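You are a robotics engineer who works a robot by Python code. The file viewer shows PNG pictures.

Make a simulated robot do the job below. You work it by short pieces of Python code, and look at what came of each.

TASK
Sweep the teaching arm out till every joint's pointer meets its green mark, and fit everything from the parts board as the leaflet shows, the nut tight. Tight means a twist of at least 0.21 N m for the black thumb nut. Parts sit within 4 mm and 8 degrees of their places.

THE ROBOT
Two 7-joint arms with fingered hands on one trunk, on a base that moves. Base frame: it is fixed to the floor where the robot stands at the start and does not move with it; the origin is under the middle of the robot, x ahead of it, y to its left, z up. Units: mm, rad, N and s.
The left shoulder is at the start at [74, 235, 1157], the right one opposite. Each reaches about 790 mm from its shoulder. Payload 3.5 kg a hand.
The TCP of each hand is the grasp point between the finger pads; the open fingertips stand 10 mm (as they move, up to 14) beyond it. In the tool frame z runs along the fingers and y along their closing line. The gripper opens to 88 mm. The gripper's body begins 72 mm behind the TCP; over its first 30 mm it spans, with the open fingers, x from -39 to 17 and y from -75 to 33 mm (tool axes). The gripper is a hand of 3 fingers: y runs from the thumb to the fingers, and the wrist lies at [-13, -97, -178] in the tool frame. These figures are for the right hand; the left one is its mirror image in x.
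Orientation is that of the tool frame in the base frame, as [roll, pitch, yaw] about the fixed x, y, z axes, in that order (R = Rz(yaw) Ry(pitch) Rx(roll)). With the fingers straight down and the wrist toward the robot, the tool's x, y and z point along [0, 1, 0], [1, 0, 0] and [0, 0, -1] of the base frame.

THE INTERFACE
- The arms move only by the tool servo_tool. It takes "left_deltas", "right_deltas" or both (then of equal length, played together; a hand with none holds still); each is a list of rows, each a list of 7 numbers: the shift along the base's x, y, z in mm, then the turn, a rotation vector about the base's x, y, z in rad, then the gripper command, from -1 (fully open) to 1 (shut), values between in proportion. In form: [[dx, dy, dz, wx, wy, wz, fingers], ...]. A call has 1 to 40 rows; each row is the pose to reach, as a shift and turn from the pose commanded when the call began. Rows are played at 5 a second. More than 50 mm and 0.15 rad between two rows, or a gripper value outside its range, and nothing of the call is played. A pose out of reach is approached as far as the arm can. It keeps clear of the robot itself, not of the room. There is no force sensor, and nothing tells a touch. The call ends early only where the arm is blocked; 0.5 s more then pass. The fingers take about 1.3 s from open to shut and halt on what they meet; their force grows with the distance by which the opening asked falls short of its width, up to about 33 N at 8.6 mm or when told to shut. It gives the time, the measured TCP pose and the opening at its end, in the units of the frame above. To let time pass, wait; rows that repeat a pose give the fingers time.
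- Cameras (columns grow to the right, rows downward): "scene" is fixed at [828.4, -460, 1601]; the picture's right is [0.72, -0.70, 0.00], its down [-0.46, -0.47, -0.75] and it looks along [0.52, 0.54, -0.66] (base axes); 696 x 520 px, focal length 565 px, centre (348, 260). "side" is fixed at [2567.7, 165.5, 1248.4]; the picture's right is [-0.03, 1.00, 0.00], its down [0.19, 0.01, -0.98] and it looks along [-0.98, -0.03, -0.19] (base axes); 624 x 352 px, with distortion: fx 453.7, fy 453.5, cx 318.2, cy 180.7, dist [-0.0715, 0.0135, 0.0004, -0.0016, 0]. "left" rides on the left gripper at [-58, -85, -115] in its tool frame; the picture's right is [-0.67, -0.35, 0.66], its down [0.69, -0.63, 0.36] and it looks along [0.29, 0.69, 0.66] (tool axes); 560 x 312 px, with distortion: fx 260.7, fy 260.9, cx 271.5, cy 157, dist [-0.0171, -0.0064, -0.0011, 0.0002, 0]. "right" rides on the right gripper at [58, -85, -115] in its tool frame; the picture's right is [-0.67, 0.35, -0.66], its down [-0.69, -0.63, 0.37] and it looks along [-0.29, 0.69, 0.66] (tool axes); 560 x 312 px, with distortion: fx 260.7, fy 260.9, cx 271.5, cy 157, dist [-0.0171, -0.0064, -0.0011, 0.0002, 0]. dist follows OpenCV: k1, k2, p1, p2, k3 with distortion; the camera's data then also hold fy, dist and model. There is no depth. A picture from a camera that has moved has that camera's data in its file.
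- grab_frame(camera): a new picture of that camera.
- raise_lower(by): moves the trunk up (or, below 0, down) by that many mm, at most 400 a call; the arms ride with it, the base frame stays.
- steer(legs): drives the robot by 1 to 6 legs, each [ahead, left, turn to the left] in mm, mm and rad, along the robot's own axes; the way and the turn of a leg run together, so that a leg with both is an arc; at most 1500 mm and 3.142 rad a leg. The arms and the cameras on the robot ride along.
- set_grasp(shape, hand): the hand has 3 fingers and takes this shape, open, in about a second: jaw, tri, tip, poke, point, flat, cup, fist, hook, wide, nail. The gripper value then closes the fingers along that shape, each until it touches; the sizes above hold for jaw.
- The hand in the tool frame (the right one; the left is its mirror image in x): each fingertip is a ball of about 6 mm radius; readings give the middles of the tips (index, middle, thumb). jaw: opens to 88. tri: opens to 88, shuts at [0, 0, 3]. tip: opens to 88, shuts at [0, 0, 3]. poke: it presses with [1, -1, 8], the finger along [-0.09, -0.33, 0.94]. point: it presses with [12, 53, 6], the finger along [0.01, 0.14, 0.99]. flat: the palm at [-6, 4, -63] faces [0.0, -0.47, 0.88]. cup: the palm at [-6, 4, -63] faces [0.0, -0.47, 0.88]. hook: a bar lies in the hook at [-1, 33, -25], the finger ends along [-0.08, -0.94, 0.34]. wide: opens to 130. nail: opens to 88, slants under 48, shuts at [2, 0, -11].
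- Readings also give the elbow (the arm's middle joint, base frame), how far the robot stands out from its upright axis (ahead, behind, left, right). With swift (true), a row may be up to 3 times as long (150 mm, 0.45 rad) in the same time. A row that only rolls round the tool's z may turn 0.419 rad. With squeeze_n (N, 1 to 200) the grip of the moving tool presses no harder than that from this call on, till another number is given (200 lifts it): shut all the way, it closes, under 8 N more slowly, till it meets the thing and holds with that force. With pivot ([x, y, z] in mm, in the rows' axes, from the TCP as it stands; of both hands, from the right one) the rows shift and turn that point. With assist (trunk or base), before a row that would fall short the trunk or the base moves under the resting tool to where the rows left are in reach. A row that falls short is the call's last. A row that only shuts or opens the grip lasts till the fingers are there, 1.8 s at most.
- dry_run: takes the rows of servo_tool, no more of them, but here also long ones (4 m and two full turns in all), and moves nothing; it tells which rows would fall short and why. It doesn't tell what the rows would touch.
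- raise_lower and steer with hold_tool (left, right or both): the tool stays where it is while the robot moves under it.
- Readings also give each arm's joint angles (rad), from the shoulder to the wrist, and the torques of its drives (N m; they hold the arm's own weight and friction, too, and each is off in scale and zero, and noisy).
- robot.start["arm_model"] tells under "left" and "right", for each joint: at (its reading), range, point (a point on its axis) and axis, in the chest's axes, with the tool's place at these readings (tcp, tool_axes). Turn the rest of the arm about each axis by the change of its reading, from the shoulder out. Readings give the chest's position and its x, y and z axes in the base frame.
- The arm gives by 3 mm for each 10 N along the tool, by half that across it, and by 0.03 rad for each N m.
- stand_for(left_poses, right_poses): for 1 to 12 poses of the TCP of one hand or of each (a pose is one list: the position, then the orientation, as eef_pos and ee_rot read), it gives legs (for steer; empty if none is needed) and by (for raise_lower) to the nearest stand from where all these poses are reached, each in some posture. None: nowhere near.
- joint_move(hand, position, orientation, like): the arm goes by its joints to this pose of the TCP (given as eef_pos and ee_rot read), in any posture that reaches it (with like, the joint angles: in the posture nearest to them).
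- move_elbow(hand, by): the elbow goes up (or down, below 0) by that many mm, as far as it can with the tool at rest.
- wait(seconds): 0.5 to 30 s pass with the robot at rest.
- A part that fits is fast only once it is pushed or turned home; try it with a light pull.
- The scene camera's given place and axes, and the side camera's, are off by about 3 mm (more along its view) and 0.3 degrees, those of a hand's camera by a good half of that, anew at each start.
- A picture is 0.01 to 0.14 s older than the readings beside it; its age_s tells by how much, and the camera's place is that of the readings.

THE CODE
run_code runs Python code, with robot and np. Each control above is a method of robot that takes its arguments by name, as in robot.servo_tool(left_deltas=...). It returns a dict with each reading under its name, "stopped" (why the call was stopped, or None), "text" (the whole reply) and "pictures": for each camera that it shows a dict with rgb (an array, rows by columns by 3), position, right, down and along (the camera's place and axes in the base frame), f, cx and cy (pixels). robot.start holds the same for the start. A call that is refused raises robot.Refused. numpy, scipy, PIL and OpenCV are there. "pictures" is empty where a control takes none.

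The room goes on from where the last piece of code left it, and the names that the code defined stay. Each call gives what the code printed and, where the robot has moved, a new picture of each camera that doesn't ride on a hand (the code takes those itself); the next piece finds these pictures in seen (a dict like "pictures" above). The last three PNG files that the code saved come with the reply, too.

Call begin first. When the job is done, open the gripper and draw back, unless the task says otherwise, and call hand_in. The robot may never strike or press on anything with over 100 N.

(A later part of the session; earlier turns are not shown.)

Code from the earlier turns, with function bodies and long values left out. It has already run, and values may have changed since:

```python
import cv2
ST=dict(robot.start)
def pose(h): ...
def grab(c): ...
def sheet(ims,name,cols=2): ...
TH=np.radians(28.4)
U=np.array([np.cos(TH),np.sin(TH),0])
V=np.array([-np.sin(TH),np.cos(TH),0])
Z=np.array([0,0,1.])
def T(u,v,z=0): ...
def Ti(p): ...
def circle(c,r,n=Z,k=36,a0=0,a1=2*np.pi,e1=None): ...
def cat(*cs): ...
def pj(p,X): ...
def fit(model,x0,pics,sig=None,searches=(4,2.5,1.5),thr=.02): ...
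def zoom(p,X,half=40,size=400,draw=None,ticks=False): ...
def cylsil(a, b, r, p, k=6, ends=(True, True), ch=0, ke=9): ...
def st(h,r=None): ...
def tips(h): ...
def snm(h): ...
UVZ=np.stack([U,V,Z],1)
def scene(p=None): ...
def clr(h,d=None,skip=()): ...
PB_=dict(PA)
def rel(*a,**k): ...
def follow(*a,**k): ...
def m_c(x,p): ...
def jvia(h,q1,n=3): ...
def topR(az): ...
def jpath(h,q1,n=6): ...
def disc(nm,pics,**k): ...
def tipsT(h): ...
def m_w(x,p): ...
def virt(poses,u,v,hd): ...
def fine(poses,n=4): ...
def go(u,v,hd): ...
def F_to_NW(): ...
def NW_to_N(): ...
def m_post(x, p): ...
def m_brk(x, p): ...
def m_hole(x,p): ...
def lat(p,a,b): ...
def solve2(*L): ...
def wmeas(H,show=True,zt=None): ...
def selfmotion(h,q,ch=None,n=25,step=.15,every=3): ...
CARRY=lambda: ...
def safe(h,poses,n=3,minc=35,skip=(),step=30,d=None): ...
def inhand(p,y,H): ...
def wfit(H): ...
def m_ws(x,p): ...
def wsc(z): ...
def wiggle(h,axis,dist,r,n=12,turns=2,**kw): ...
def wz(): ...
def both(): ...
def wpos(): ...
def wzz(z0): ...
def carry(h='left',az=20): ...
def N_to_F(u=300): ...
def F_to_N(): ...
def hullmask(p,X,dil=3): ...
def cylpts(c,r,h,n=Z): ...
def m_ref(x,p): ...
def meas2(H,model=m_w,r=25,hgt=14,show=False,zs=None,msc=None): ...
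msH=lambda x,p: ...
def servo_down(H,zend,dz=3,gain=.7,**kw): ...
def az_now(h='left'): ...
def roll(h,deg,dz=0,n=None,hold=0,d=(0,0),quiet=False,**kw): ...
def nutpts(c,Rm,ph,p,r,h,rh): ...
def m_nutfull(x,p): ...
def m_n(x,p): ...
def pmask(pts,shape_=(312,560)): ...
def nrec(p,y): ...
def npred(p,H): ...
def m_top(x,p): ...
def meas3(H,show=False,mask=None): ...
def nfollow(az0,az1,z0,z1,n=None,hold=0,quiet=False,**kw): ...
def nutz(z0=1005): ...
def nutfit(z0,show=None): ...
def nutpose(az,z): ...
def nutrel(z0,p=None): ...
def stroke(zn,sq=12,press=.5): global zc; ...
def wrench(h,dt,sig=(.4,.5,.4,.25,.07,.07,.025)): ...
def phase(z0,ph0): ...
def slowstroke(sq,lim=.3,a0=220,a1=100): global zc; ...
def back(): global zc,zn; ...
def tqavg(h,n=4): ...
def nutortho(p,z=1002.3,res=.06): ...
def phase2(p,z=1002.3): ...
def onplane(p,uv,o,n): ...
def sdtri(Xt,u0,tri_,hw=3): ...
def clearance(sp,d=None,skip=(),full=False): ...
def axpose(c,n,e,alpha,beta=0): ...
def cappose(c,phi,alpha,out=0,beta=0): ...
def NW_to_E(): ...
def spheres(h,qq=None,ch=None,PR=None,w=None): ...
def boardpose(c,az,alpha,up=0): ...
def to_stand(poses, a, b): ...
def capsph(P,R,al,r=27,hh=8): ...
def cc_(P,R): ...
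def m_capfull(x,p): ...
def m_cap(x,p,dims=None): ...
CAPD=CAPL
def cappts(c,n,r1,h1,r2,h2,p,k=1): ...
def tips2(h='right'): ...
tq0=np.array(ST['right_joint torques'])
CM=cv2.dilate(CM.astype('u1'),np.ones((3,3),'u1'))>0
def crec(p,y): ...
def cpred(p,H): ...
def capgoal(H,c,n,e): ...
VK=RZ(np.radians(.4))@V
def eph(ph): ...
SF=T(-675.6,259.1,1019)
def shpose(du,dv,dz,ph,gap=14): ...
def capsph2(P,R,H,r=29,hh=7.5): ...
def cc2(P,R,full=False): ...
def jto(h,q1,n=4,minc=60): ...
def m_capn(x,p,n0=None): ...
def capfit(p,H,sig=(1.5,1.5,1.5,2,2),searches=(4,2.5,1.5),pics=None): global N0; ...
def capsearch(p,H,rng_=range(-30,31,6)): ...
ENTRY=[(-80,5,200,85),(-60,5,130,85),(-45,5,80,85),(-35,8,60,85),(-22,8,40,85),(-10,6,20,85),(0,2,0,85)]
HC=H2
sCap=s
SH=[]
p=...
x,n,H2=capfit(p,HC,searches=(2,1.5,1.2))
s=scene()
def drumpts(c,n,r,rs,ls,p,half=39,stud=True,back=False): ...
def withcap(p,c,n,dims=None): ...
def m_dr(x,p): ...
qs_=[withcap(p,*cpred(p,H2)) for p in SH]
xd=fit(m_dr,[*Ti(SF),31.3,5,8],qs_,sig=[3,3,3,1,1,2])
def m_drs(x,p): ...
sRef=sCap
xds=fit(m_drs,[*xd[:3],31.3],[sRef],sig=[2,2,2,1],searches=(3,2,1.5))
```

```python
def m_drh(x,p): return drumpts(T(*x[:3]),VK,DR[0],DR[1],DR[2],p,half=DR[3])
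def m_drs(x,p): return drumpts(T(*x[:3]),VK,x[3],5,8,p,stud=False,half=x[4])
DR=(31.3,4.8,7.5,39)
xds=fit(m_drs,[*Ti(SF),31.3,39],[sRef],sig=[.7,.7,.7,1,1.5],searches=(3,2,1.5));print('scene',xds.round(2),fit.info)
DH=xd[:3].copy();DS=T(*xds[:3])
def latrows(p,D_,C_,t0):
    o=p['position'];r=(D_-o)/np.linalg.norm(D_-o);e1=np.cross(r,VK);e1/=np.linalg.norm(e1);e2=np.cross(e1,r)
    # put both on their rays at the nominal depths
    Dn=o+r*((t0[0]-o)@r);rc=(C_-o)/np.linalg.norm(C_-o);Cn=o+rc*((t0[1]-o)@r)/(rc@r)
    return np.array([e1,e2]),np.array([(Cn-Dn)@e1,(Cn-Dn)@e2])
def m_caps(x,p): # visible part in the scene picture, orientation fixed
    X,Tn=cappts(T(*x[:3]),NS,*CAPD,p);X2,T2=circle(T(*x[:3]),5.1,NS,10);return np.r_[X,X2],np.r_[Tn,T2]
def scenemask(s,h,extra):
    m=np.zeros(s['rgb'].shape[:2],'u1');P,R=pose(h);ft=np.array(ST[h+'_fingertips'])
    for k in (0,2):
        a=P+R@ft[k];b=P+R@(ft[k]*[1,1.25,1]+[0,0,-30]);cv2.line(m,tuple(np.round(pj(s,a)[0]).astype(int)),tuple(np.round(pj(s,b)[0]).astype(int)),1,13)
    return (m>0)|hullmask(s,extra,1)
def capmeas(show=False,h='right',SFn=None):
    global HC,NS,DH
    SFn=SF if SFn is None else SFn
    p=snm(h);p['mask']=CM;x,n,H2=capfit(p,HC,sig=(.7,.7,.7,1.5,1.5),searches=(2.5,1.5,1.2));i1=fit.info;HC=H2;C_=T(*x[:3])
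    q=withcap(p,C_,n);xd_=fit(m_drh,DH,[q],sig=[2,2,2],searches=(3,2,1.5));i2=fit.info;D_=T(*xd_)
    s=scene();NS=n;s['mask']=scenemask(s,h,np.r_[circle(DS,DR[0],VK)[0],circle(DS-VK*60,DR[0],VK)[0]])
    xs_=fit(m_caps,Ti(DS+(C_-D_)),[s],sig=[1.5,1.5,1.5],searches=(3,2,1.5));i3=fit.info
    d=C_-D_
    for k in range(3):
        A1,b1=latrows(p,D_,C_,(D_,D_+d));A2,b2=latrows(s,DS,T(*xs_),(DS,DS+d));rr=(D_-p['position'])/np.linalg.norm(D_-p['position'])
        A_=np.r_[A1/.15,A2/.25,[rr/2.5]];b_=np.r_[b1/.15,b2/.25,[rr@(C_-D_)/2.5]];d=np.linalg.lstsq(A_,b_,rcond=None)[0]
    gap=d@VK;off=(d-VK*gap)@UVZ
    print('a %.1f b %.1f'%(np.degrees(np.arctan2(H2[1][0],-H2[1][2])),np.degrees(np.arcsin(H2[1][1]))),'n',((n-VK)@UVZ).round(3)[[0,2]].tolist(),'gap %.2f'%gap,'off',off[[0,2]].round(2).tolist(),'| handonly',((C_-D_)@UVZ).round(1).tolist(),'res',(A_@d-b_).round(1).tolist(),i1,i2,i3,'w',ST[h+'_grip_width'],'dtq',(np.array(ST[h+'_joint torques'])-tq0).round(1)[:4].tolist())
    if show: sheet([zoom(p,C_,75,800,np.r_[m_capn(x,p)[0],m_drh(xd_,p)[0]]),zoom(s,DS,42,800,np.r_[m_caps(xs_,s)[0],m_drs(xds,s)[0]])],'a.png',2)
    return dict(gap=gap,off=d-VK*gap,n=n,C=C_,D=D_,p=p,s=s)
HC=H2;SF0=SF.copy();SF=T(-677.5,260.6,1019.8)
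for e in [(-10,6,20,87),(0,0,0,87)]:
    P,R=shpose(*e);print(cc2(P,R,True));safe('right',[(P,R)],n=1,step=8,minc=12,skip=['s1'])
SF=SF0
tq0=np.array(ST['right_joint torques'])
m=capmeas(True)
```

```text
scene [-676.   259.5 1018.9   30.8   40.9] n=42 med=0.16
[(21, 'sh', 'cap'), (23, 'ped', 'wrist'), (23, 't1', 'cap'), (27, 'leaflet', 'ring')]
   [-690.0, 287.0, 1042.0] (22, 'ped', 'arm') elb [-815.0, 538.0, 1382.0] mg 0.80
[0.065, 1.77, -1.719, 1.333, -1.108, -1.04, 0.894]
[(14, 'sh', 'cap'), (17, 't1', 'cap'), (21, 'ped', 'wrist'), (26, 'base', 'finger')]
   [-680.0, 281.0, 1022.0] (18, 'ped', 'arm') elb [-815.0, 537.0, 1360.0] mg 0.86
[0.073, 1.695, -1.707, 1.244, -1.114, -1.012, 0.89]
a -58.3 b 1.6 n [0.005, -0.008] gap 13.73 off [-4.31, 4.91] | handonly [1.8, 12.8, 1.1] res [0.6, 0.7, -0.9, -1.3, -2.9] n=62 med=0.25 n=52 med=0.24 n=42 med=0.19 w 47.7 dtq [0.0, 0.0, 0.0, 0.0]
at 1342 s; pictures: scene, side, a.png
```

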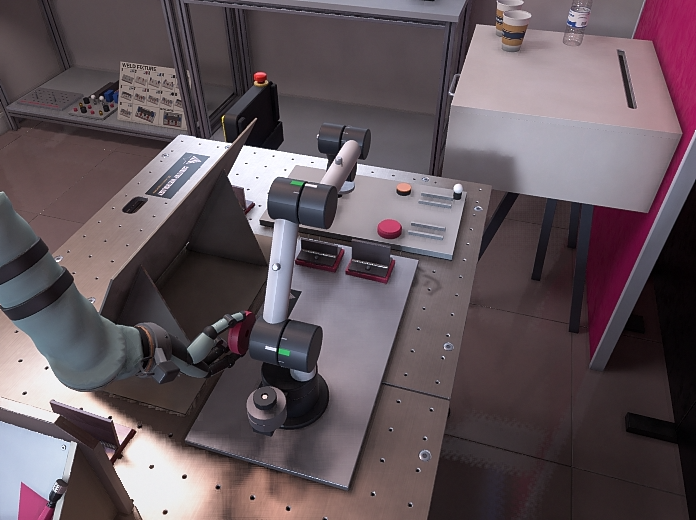

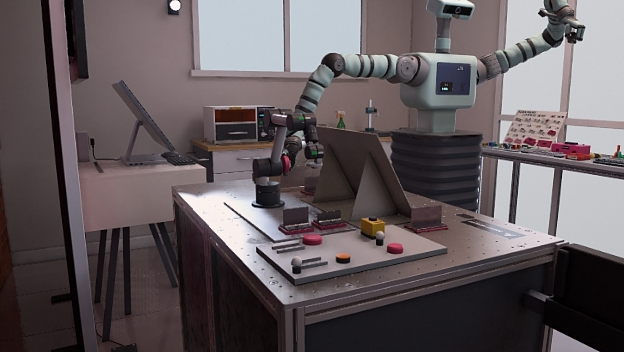

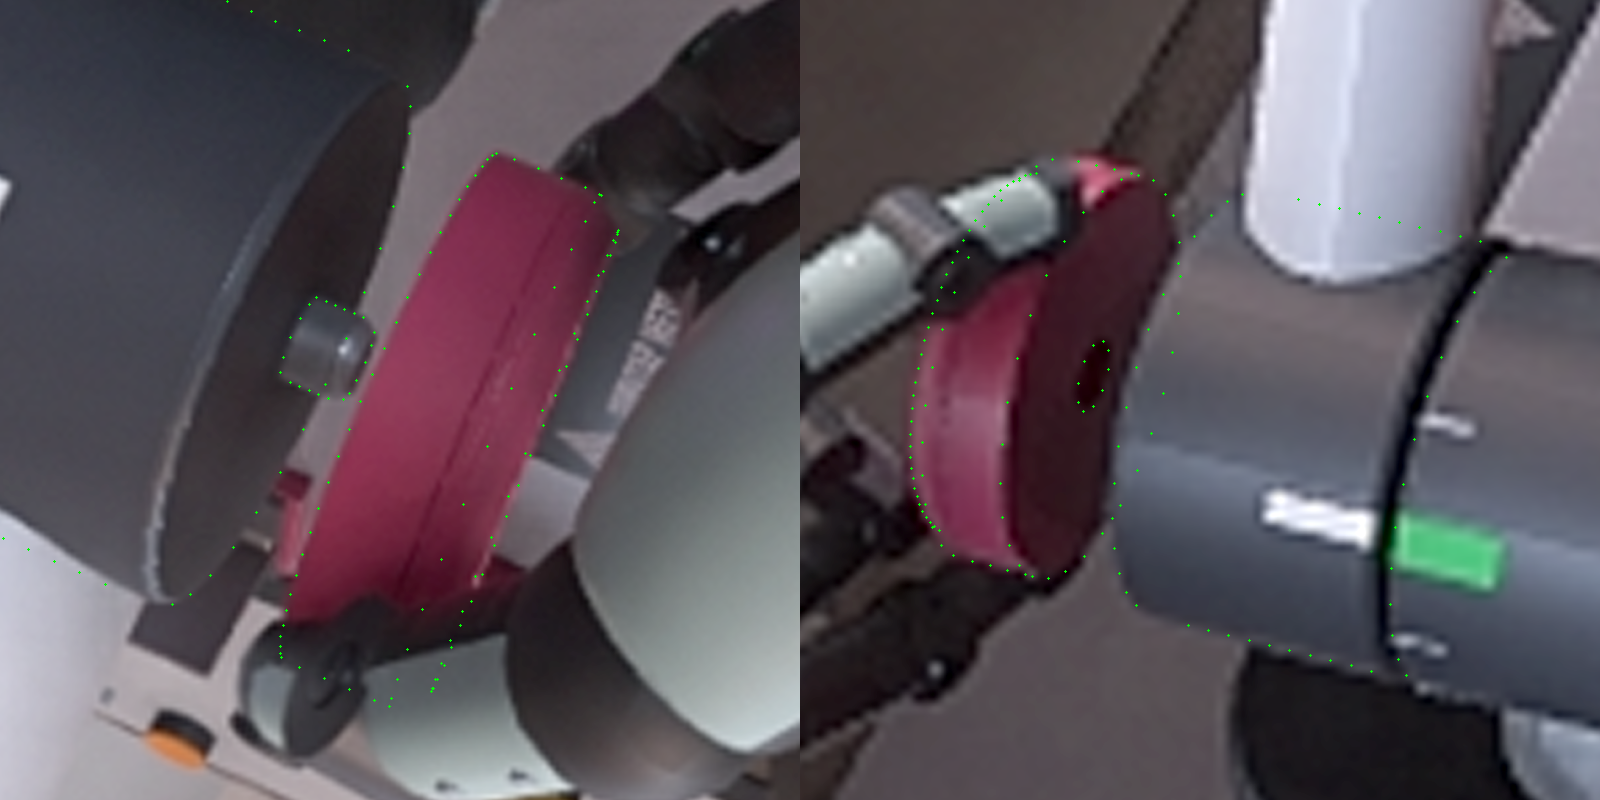

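```python
import inspect
m=capmeas(True)
sd=grab('side'); print(sd.keys())
print(pj(sd,np.array([DS])) if True else '')
```

```text
a -58.3 b 1.6 n [0.004, -0.008] gap 13.75 off [-4.27, 4.88] | handonly [1.7, 12.8, 1.1] res [0.7, 0.8, -1.1, -1.4, -2.9] n=63 med=0.24 n=52 med=0.25 n=43 med=0.18 w 47.7 dtq [0.0, 0.0, 0.0, 0.0]
dict_keys(['position', 'right', 'down', 'along', 'f', 'cx', 'cy', 'fy', 'dist', 'model', 'age_s', 'rgb'])
[[278.2 165.4]]
at 1342 s; pictures: a.png
```

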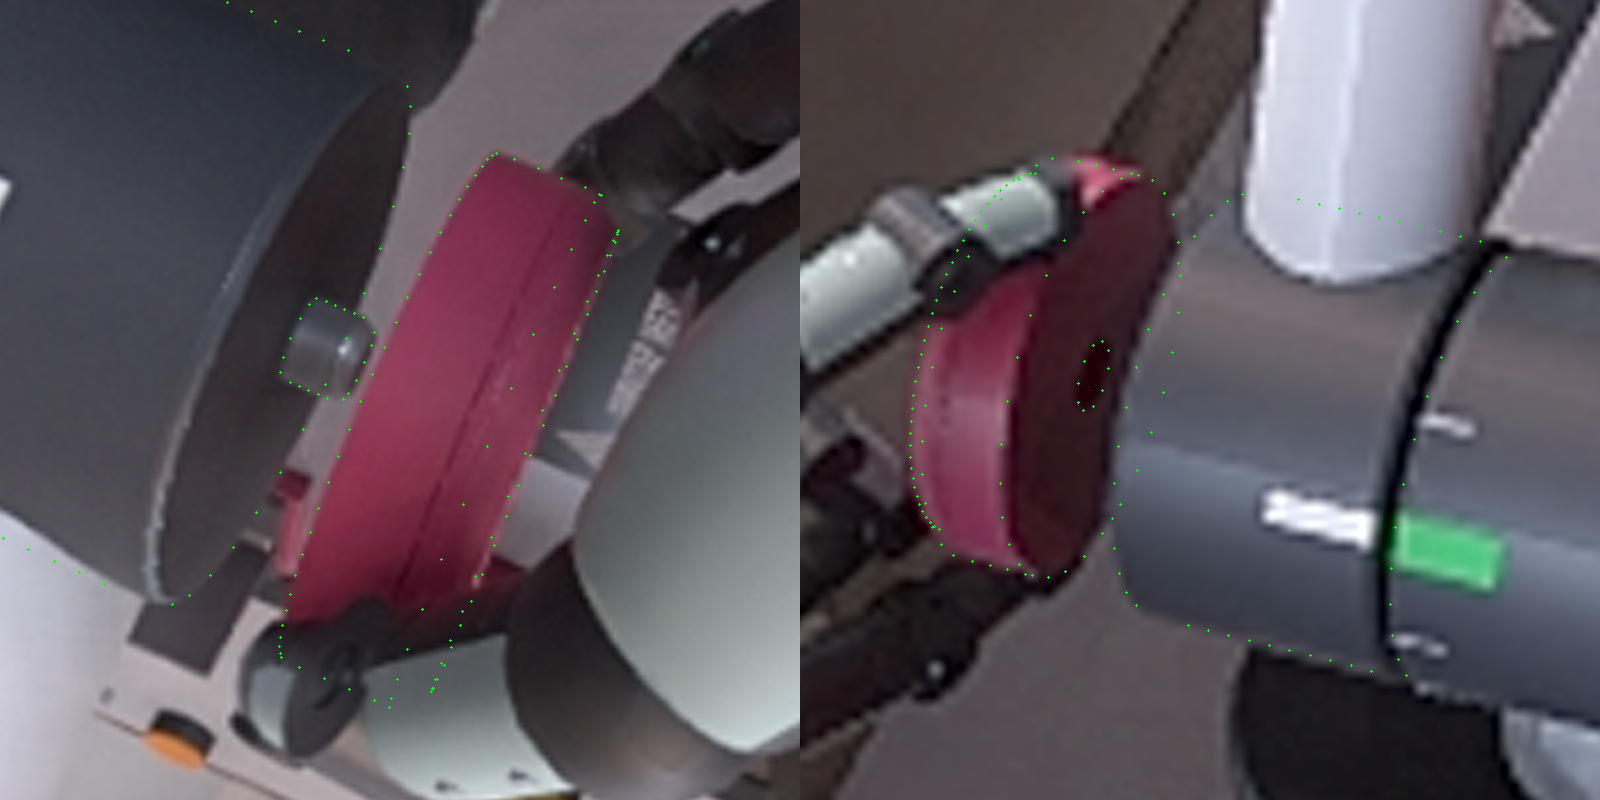

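```python
print(DR,CAPD,DH,xds,Ti(DS),Ti(SF))
ims=[grab('side') for k in range(6)]
sd=dict(ims[0]); sd['rgb']=np.mean([i['rgb'] for i in ims],0).round().astype('u1')
sheet([zoom(sd,DS,20,800,None) if True else None,zoom(sd,DS,60,800,None)],'b.png',2)
```

```text
(31.3, 4.8, 7.5, 39) (29.2, 11.9, 26.2, 15.2) [-678.9  261.5 1020.7] [-676.1  259.5 1018.9   30.8   40.9] [-676.1  259.5 1018.9] [-675.6  259.1 1019. ]
at 1342 s; pictures: b.png
```

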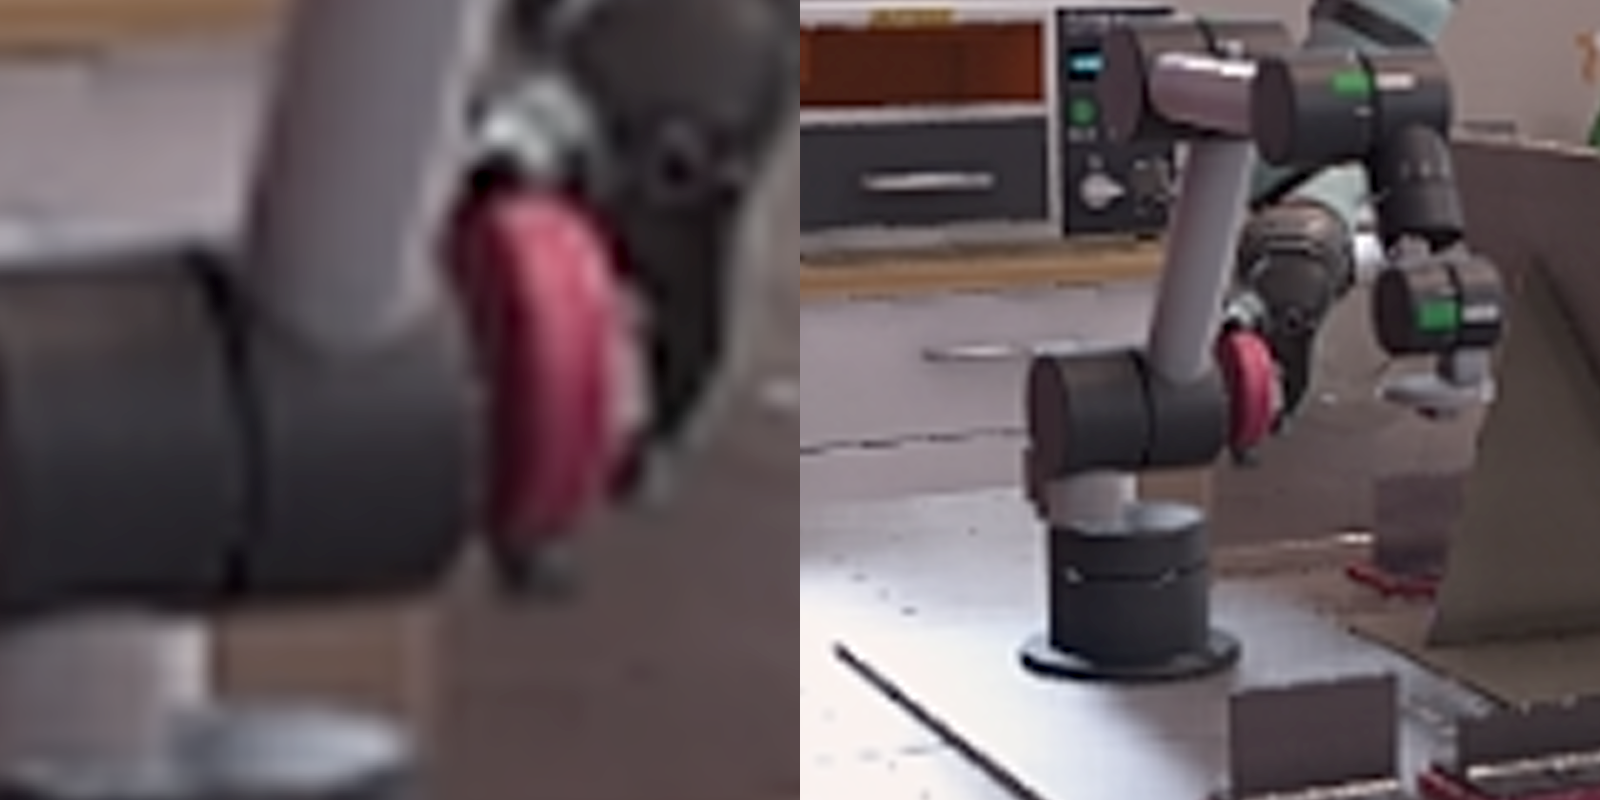

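```python
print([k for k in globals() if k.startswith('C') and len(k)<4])
def m_sdr(x,p):
    c=DS+V*x[0]+Z*x[1]
    X1=cylsil(c-VK*39,c,x[2],p,k=10,ends=(False,False))
    X2=cylsil(c-VK*81,c-VK*43,x[2],p,k=10,ends=(False,False))
    w=p['position']-c;w=w-VK*(w@VK);w/=np.linalg.norm(w)
    return cat(X1,X2,circle(c-VK*81,x[2],VK,24,e1=w))
xs_d=fit(m_sdr,[0,0,31],[sd],sig=[10,10,1],searches=(2.5,1.5,1));print(xs_d,fit.info)
Dsd=DS+V*xs_d[0]+Z*xs_d[1]
def m_scap(x,p):
    c=Dsd+VK*x[0]+Z*x[1]+U*x[2]
    w=p['position']-c;w=w-VK*(w@VK);w/=np.linalg.norm(w)
    return cat(cylsil(c,c+VK*12,x[3],p,k=6,ends=(False,False)),circle(c+VK*13.5,x[3]-1.5,VK,16,-1.5,1.6,w))
xs_c=fit(m_scap,[13.7,3,0,29.2],[sd],sig=[1,10,1,1],searches=(2.5,1.5,1));print(xs_c,fit.info)
sheet([zoom(sd,DS,24,900,np.r_[m_sdr(xs_d,sd)[0],m_scap(xs_c,sd)[0]])],'b.png',1)
```

```text
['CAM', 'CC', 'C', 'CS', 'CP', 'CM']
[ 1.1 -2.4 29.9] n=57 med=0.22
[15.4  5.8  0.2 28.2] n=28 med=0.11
at 1342 s; pictures: b.png
```

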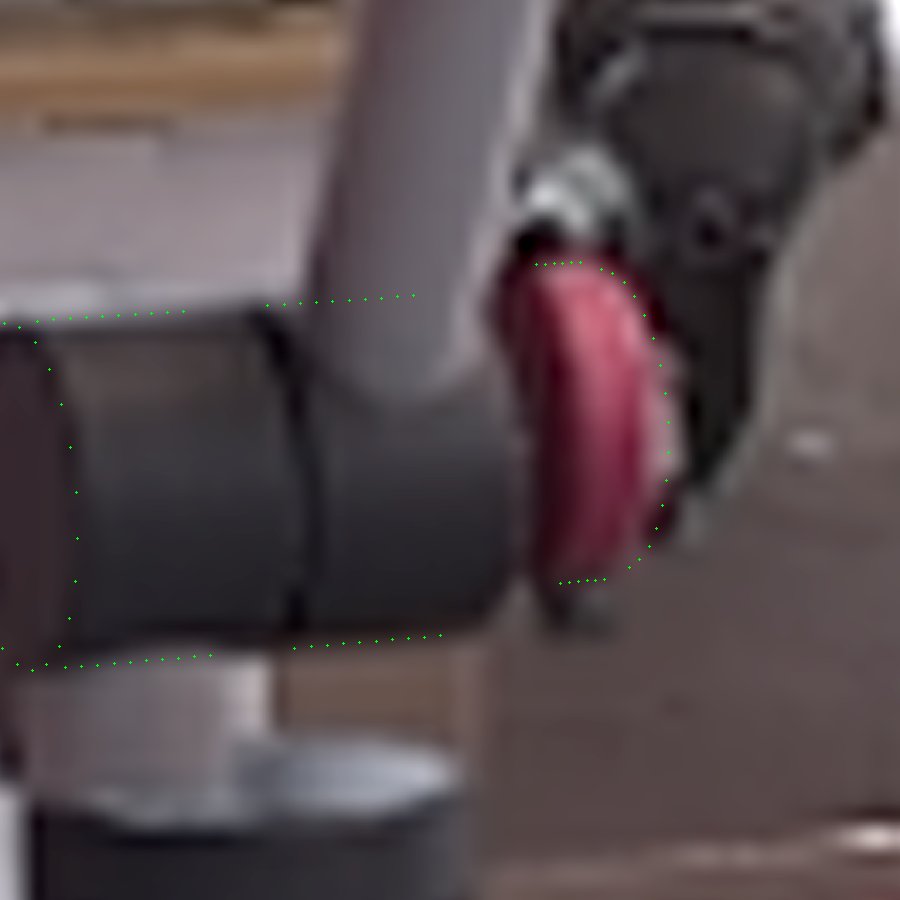

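```python
print(tipsT('right'));print(np.array(ST['right_fingertips']));st('right')
print(Ti(m['C']),Ti(m['D']),Ti(m['p']['position']))
print(ST.keys())
p=m['p']
Cn=m['D']+m['off']+VK*m['gap']
sheet([zoom(p,m['C'],85,800,np.r_[cappts(Cn,m['n'],*CAPD,p)[0],tips('right')]),zoom(p,m['C'],85,800,np.r_[cappts(m['C'],m['n'],*CAPD,p)[0],tips('right')])],'a.png',2)
```

```text
[[-676.   280.4  992.7]
 [-718.4  312.9 1022.4]
 [-680.1  278.2 1053.7]]
[[ -0.2  29.8   3. ]
 [ -7.1  -1.5 -49.1]
 [  1.1 -31.4   2.8]]
right T [-680.2  281.2 1022.3] rpy [-1.535, 0.045, -1.624] w 47.7 stop None
[-678.2  274.7 1020.4] [-679.9  261.9 1019.3] [-810.6  292.1 1098.9]
dict_keys(['stopped', 'text', 'time', 'left_eef_pos', 'left_ee_rot', 'left_grip_width', 'left_shape', 'left_fingertips', 'left_joint angles', 'left_joint torques', 'left_elbow', 'right_eef_pos', 'right_ee_rot', 'right_grip_width', 'right_shape', 'right_fingertips', 'right_joint angles', 'right_joint torques', 'right_elbow', 'trunk travel left (down, up)', 'robot x, y, heading', 'stands out', 'chest position', 'chest axes', 'pictures', 'arm_model', "left joints allow a turn about the tool's z of", "right joints allow a turn about the tool's z of", 'right hand out of reach, approached as far as the arm can', 'left hand out of reach, approached as far as the arm can'])
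at 1342 s; pictures: a.png
```

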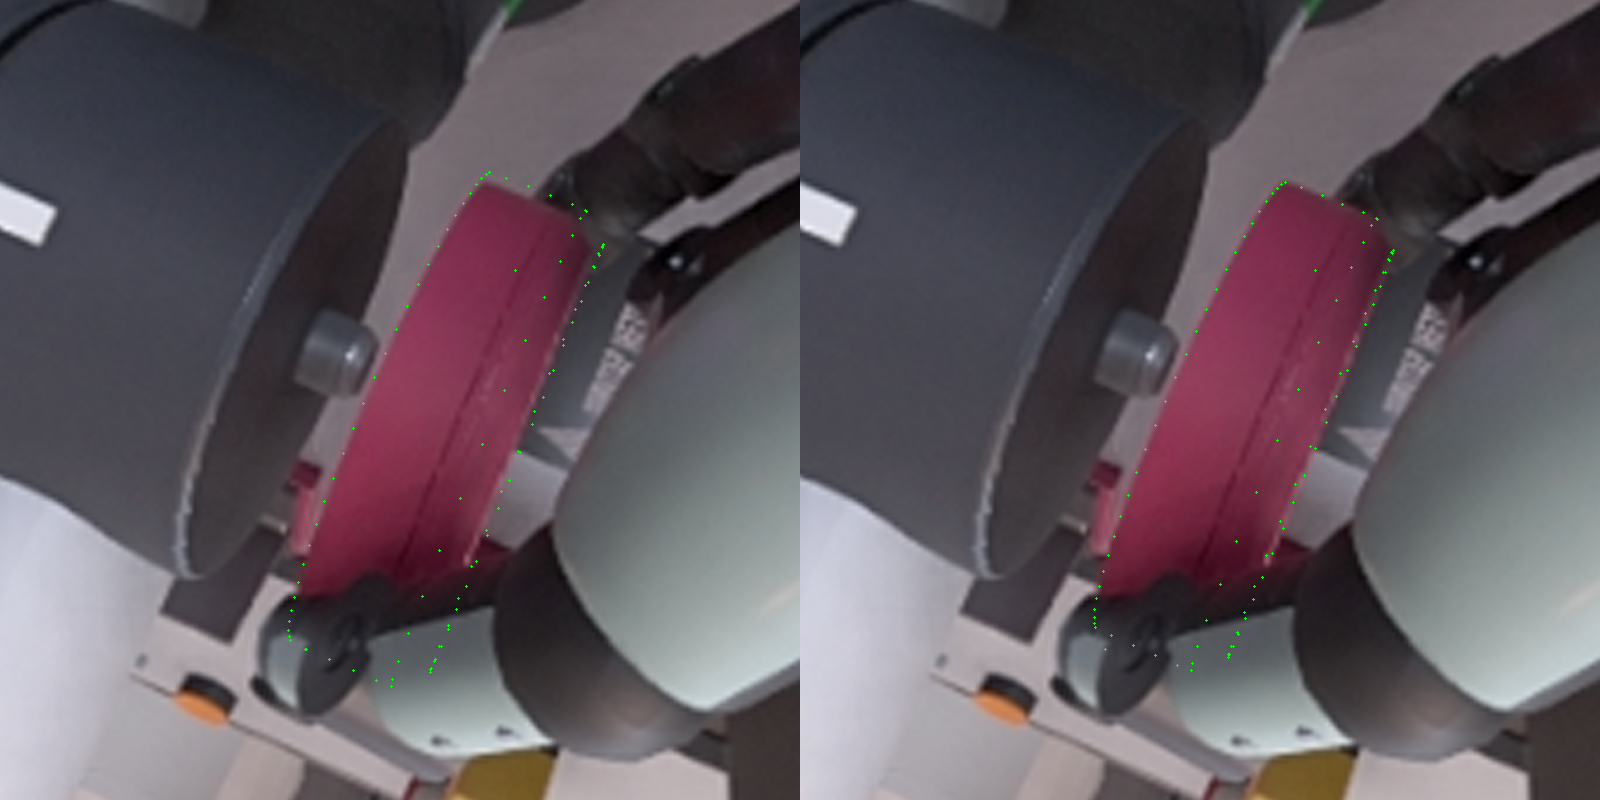

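```python
def side(n=4):
    ims=[grab('side') for k in range(n)];sd=dict(ims[0]);sd['rgb']=np.mean([i['rgb'] for i in ims],0).round().astype('u1');return sd
def tiltn(a,b): 
    n=VK+(U*a+Z*b)/50;return n/np.linalg.norm(n)
def m_j(x,p):
    d=U*x[0]+VK*x[1]+Z*x[2];n=tiltn(x[3],x[4]);k=p['kind'];c=p['D']+d
    if k=='hand': return cappts(c,n,*CAPD,p)
    if k=='scene':
        c=c+VK*x[5];return cat(cappts(c,n,*CAPD,p),circle(c,5.1,n,10))
    c=c+VK*x[6];r=CAPD[0]+x[7]
    w=p['position']-c;w=w-VK*(w@VK);w/=np.linalg.norm(w)
    return cat(cylsil(c,c+n*12,r,p,k=14,ends=(False,False)),circle(c+n*13.5,r-1.5,n,12,-1.5,1.6,w))
def jmeas(show=True,h='right',use=('hand','scene','side')):
    global HC,DHL
    p=snm(h);p['mask']=CM;c,n=cpred(p,HC)
    q=withcap(p,c,n);xd_=fit(m_drh,DH,[q],sig=[2,2,2],searches=(3,2,1.5));D_=T(*xd_);p['kind']='hand';p['D']=D_;DHL=D_
    s=scene();s['mask']=scenemask(s,h,np.r_[circle(DS,DR[0],VK)[0],circle(DS-VK*60,DR[0],VK)[0]]);s['kind']='scene';s['D']=DS
    sd=side();sd['kind']='side';sd['D']=Dsd
    d=c-D_;x0=np.array([d@U,d@VK,d@Z,50*n@U,50*n@Z,0,1.5,-1]);pics=[a for a in (p,s,sd) if a['kind'] in use]
    x=fit(m_j,x0,pics,sig=[3,2,3,2,2,.15,1,.5],searches=(2.5,1.5,1.2,1.2));n=tiltn(x[3],x[4]);C_=D_+U*x[0]+VK*x[1]+Z*x[2]
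    HC=(p['R'].T@(C_-p['P']),p['R'].T@n)
    print('off u %.2f z %.2f gap %.2f'%(x[0],x[2],x[1]),'tilt deg',np.degrees(x[3:5]/50).round(1).tolist(),'nuis',x[5:].round(1).tolist(),fit.info,'HC',HC[0].round(1).tolist(),'D',xd_.round(1).tolist(),'w',ST[h+'_grip_width'],'dtq',(np.array(ST[h+'_joint torques'])-tq0).round(1)[:4].tolist())
    if show: sheet([zoom(p,C_,75,640,np.r_[m_j(x,p)[0],m_drh(xd_,p)[0]]),zoom(s,DS,42,640,m_j(x,s)[0]),zoom(sd,DS,20,640,m_j(x,sd)[0])],'a.png',3)
    return dict(gap=x[1],off=U*x[0]+Z*x[2],n=n,C=C_,D=D_,p=p,s=s,x=x)
Cn=m['D']+m['off']+VK*m['gap'];HC=(p['R'].T@(Cn-p['P']),HC[1])
for k in range(3): m=jmeas()
```

```text
off u -3.54 z 5.42 gap 13.39 tilt deg [0.9, -0.3] nuis [0.4, 2.7, -1.1] n=138 med=0.21 HC [6.8, -2.7, 0.2] D [-680.0, 262.0, 1019.3] w 47.7 dtq [0.0, 0.0, 0.0, 0.0]
off u -3.35 z 5.24 gap 13.25 tilt deg [1.2, -0.2] nuis [0.7, 2.8, -1.0] n=138 med=0.17 HC [6.8, -2.4, 0.5] D [-679.9, 261.9, 1019.3] w 47.7 dtq [0.0, 0.0, 0.0, 0.0]
off u -4.33 z 6.20 gap 13.31 tilt deg [1.3, 0.2] nuis [0.0, 1.6, 4.6] n=134 med=0.38 HC [7.2, -3.4, -0.3] D [-679.9, 261.9, 1019.3] w 47.7 dtq [0.0, 0.0, 0.0, 0.0]
at 1342 s; pictures: a.png
```

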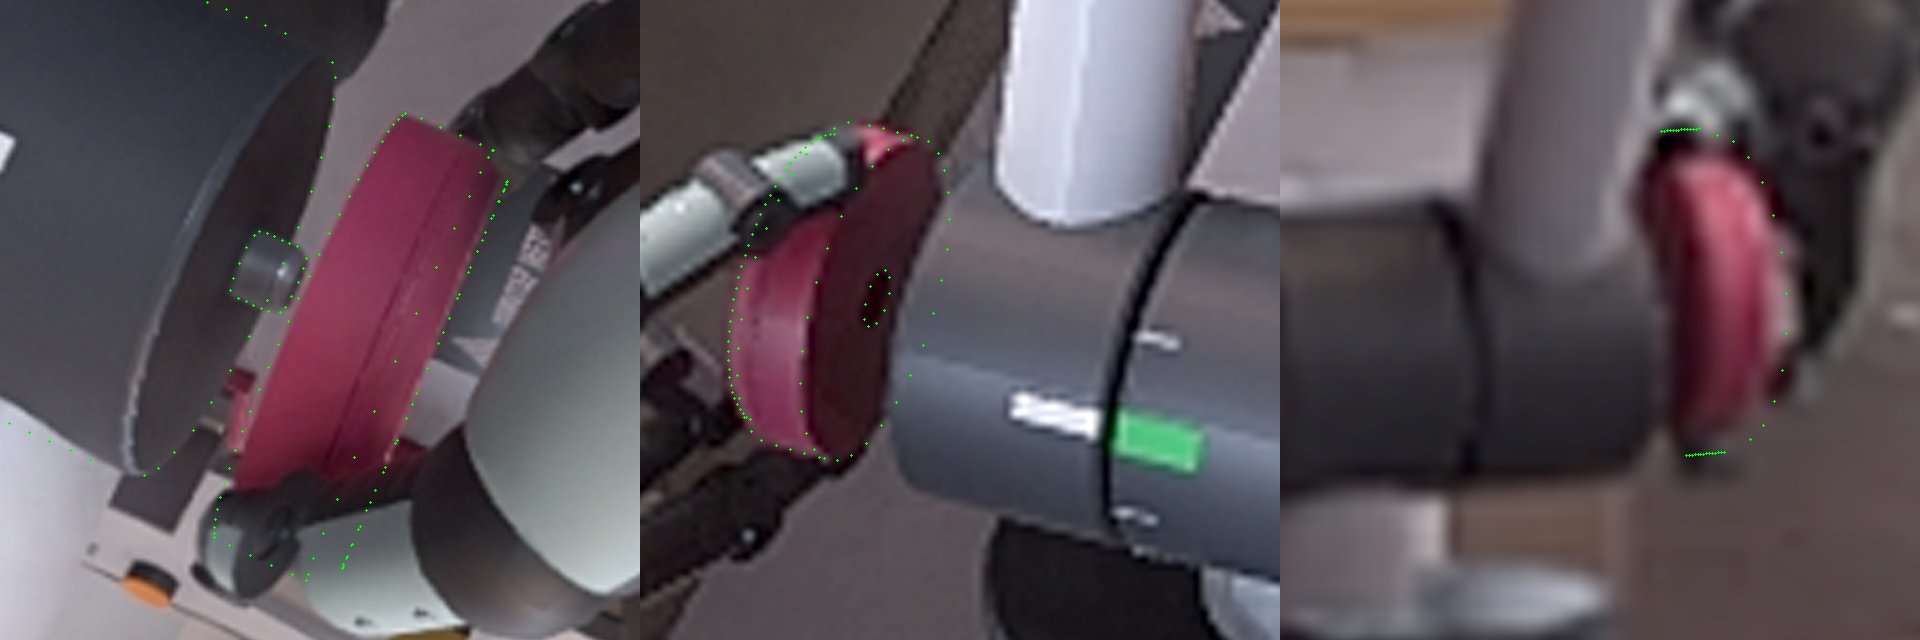

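```python
src=inspect.getsource(jmeas).replace("sig=[3,2,3,2,2,.15,1,.5],searches=(2.5,1.5,1.2,1.2)","sig=[3,2,3,2,2,.15,1,.05],searches=(1.5,1.2,1.2,1.)")
exec(src)
HC=(np.array([6.8,-2.4,.5]),HC[1])
P,R=pose('right');print(cc2(P,R,True));print(cc2(P+U*3.4-Z*5.3-V*14,R,True))
rel('right',(3.4,-2,-5.3),n=4,hold=1)
print(clr('right',PB_,['s1']))
for k in range(2): m=jmeas()
```

```text
[(15, 'sh', 'cap'), (17, 't1', 'cap'), (19, 'ped', 'wrist'), (26, 'base', 'finger')]
[(1, 'sh', 'cap'), (3, 't1', 'cap'), (11, 'base', 'finger'), (21, 'ped', 'wrist')]
right T [-676.6  278.5 1017. ] rpy [-1.534, 0.047, -1.623] w 47.7 stop None
(19, 'ped', 'arm')
off u -0.41 z 0.34 gap 10.98 tilt deg [1.3, -0.5] nuis [0.5, 2.4, -1.0] n=130 med=0.27 HC [6.8, -2.6, 0.6] D [-679.5, 262.1, 1019.5] w 47.7 dtq [0.0, -0.2, -0.1, -0.1]
off u -0.32 z 0.31 gap 11.18 tilt deg [0.9, -0.5] nuis [0.5, 2.1, -1.0] n=130 med=0.24 HC [6.6, -2.6, 0.6] D [-679.5, 262.1, 1019.4] w 47.7 dtq [0.0, -0.2, -0.1, -0.1]
at 1343 s; pictures: scene, side, a.png
```

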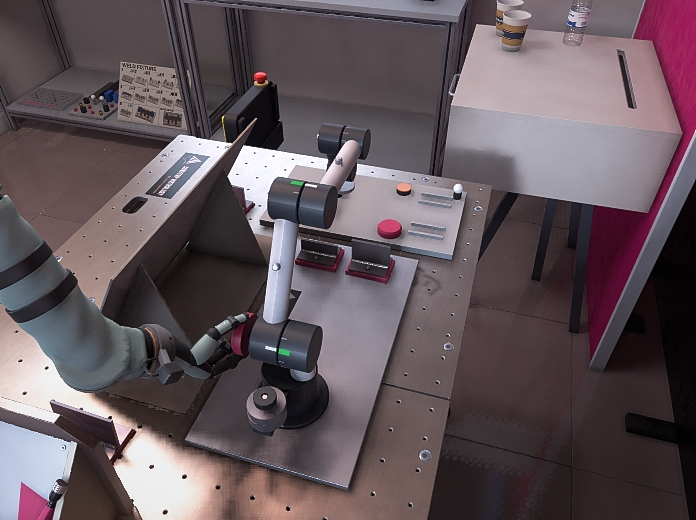

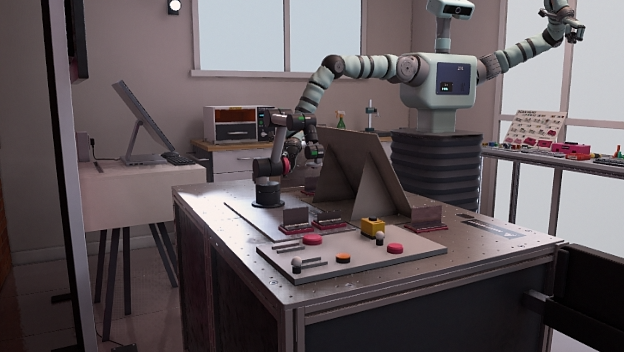

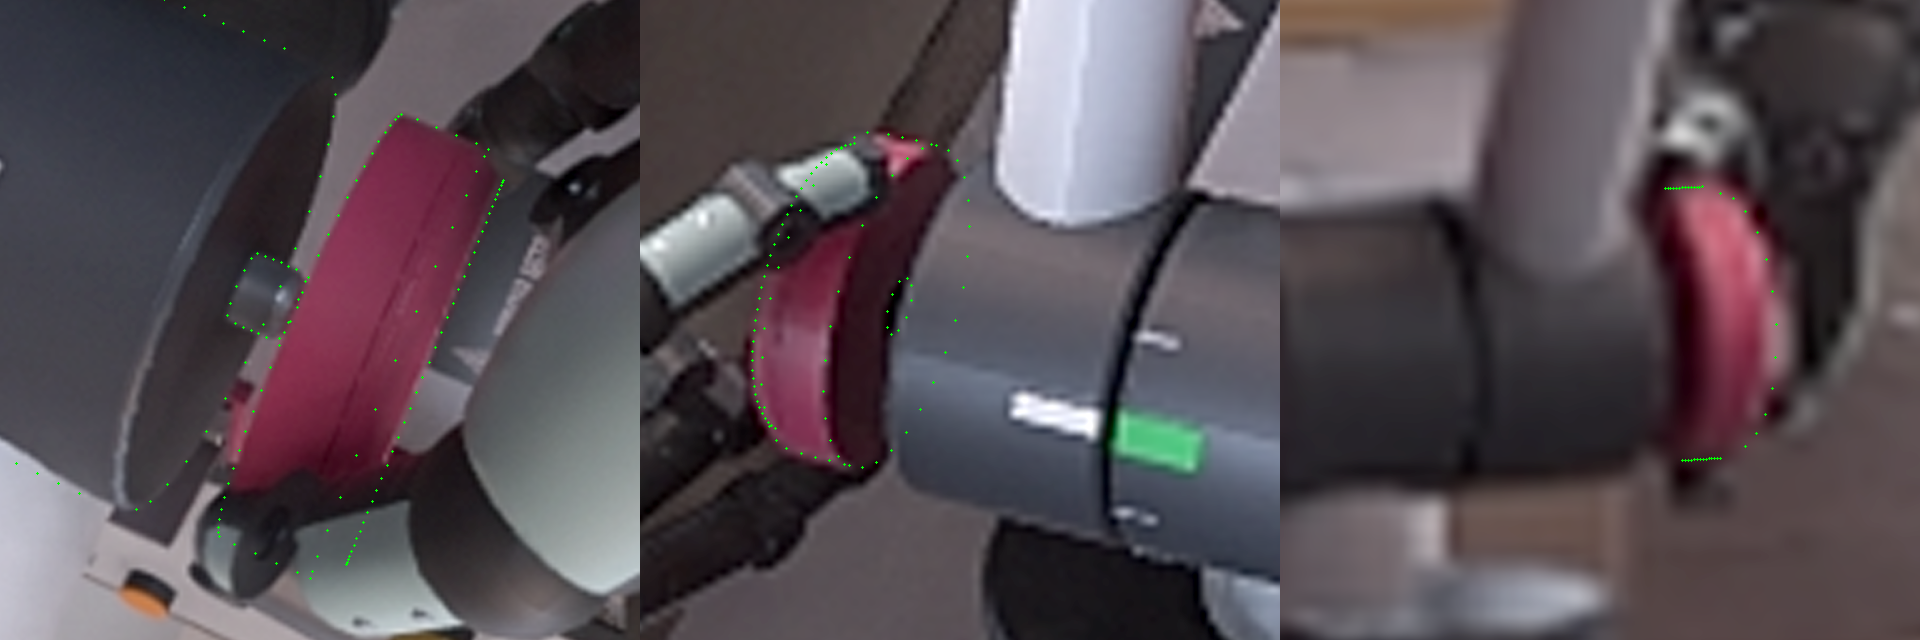

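```python
def adv(d,lat=None,show=False,h='right'):
    v=-VK*d+(0 if lat is None else lat);rel(h,v,tf=False,n=max(2,int(d)),quiet=True);print(Ti(pose(h)[0]),end=' ');return jmeas(show)
m=adv(2.5,-m['off'])
tq0=np.array(ST['right_joint torques'])
m=adv(1.5,-m['off']*.7)
m=adv(1.5,None,True)
```

```text
[-675.9  276.7 1017.4] off u -0.29 z 0.75 gap 9.04 tilt deg [0.4, -0.1] nuis [-0.0, 2.0, -1.0] n=130 med=0.34 HC [6.5, -2.9, -0.0] D [-679.2, 261.6, 1019.3] w 47.7 dtq [-0.6, -0.3, -0.1, -0.1]
[-676.1  275.6 1015.8] off u 0.25 z -0.58 gap 8.35 tilt deg [-0.4, 0.4] nuis [0.1, 1.9, -1.0] n=127 med=0.24 HC [6.2, -2.8, 0.0] D [-679.6, 262.1, 1019.3] w 47.7 dtq [0.5, -0.0, 0.1, -0.1]
[-676.4  274.4 1015.8] off u 0.30 z -0.57 gap 7.27 tilt deg [-1.7, 0.1] nuis [0.0, 2.0, -1.0] n=128 med=0.23 HC [6.0, -2.9, -0.3] D [-679.7, 261.7, 1018.9] w 47.7 dtq [-0.2, 0.3, 0.0, -0.2]
at 1344 s; pictures: scene, side, a.png
```

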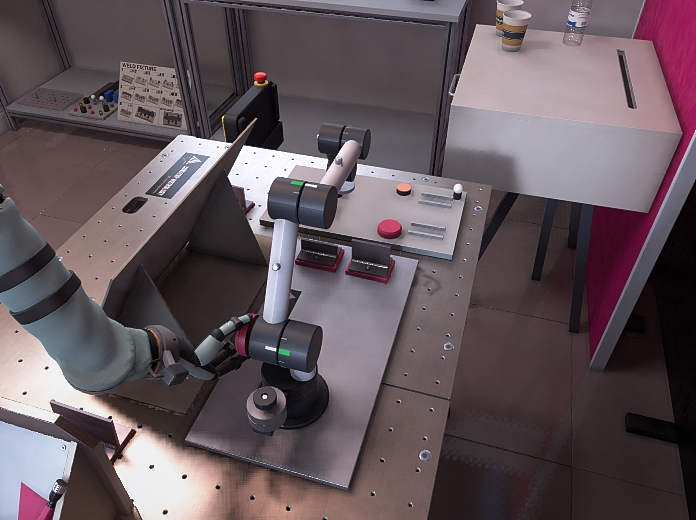

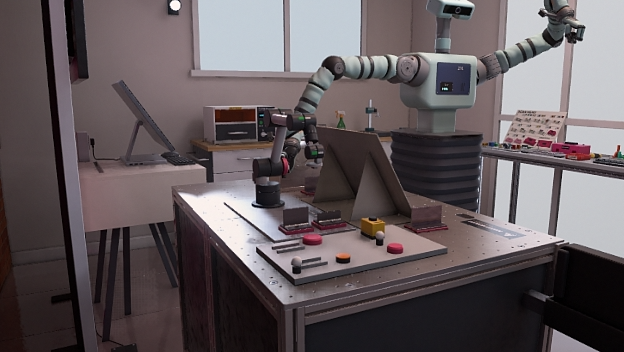

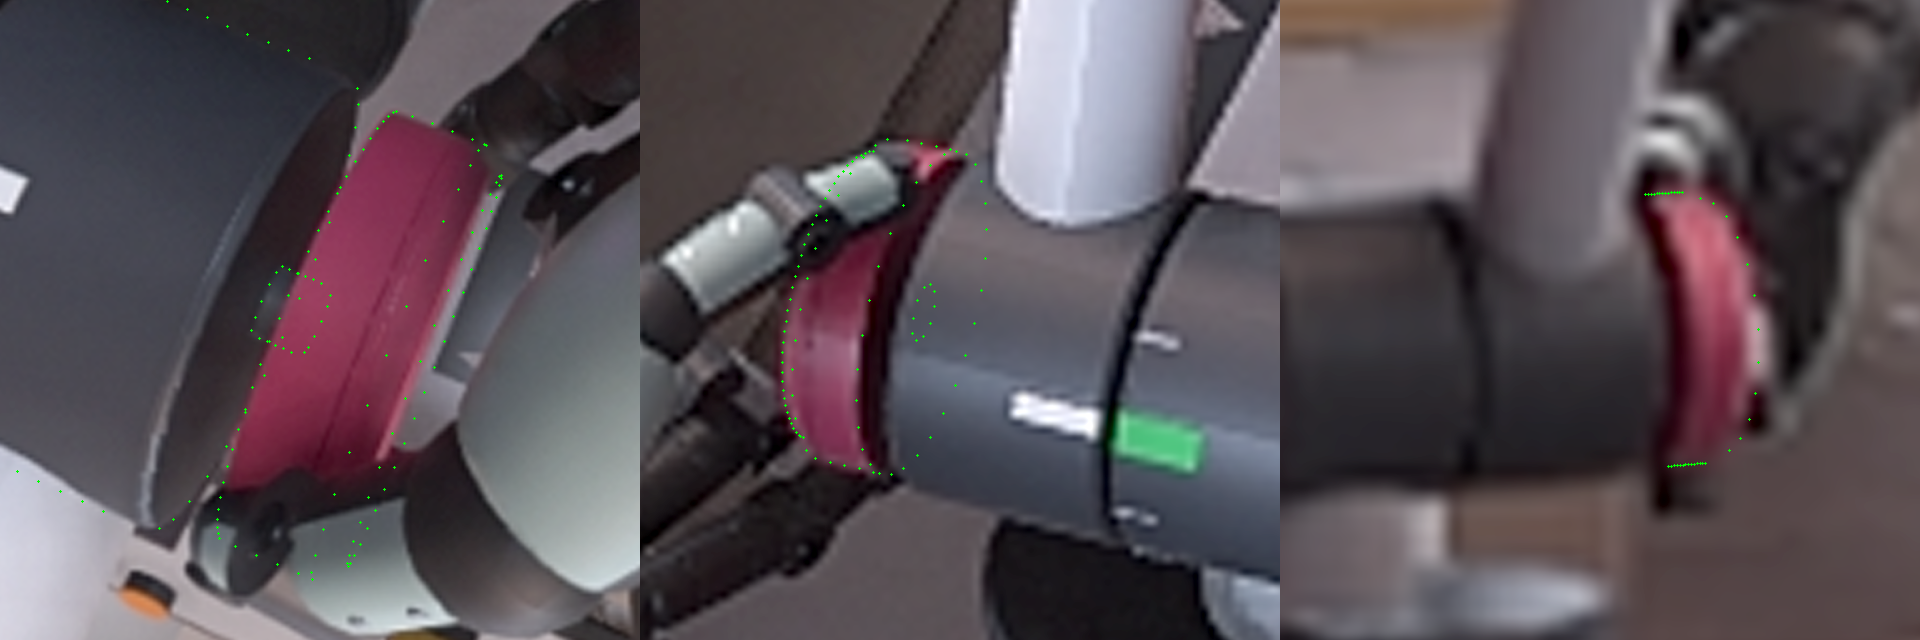

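```python
m=adv(1.5,-m['off']*.7,True)
```

```text
[-675.1  271.1 1017.1] off u 0.59 z -0.30 gap 7.01 tilt deg [-3.9, 0.1] nuis [-1.1, 1.7, -1.0] n=125 med=0.28 HC [4.3, -0.8, 1.7] D [-676.4, 259.9, 1018.1] w 47.7 dtq [-0.3, 0.8, -0.4, 0.2]
at 1345 s; pictures: scene, side, a.png
```

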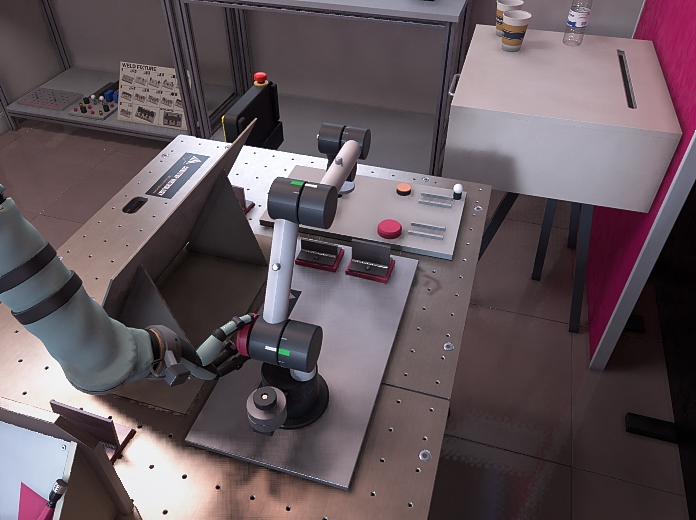

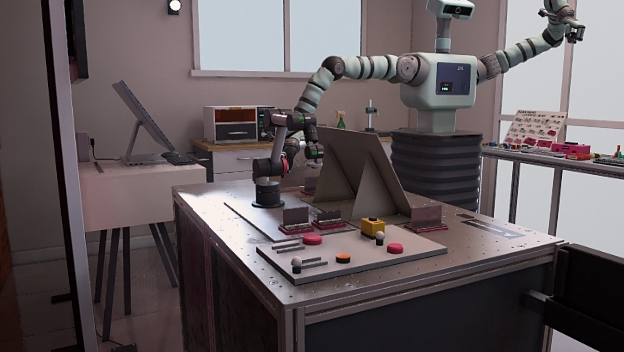

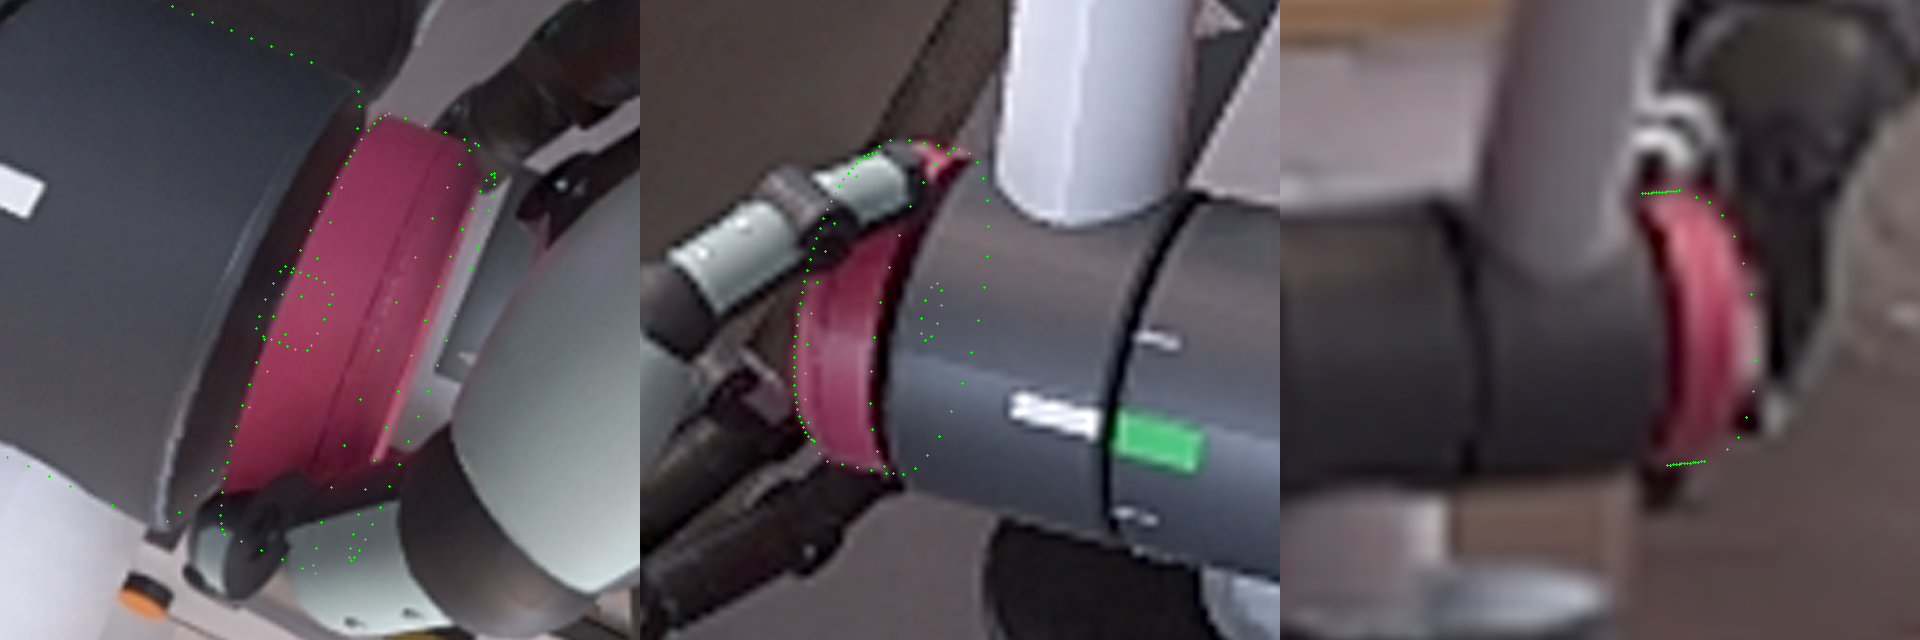

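```python
rel('right',VK*5,tf=False,n=4);m=jmeas();m=jmeas();print(tipsT('right'),Ti(m['C']))
```

```text
right T [-675.6  277.2 1015.7] rpy [-1.535, 0.044, -1.626] w 47.7 stop None
off u 0.74 z -0.30 gap 9.47 tilt deg [-1.2, -1.1] nuis [1.1, 3.3, -1.0] n=134 med=0.33 HC [5.9, -2.3, 0.8] D [-679.2, 262.2, 1019.5] w 47.7 dtq [0.2, 0.4, 0.1, -0.2]
off u 0.85 z -0.51 gap 9.39 tilt deg [-0.1, -0.4] nuis [1.1, 3.3, -1.0] n=136 med=0.32 HC [5.9, -2.1, 0.9] D [-679.3, 262.2, 1019.5] w 47.7 dtq [0.2, 0.4, 0.1, -0.2]
[[-671.3  276.3  986.1]
 [-713.7  308.9 1015.8]
 [-674.7  274.8 1046.4]] [-678.5  271.6 1019. ]
at 1346 s; pictures: scene, side, a.png
```

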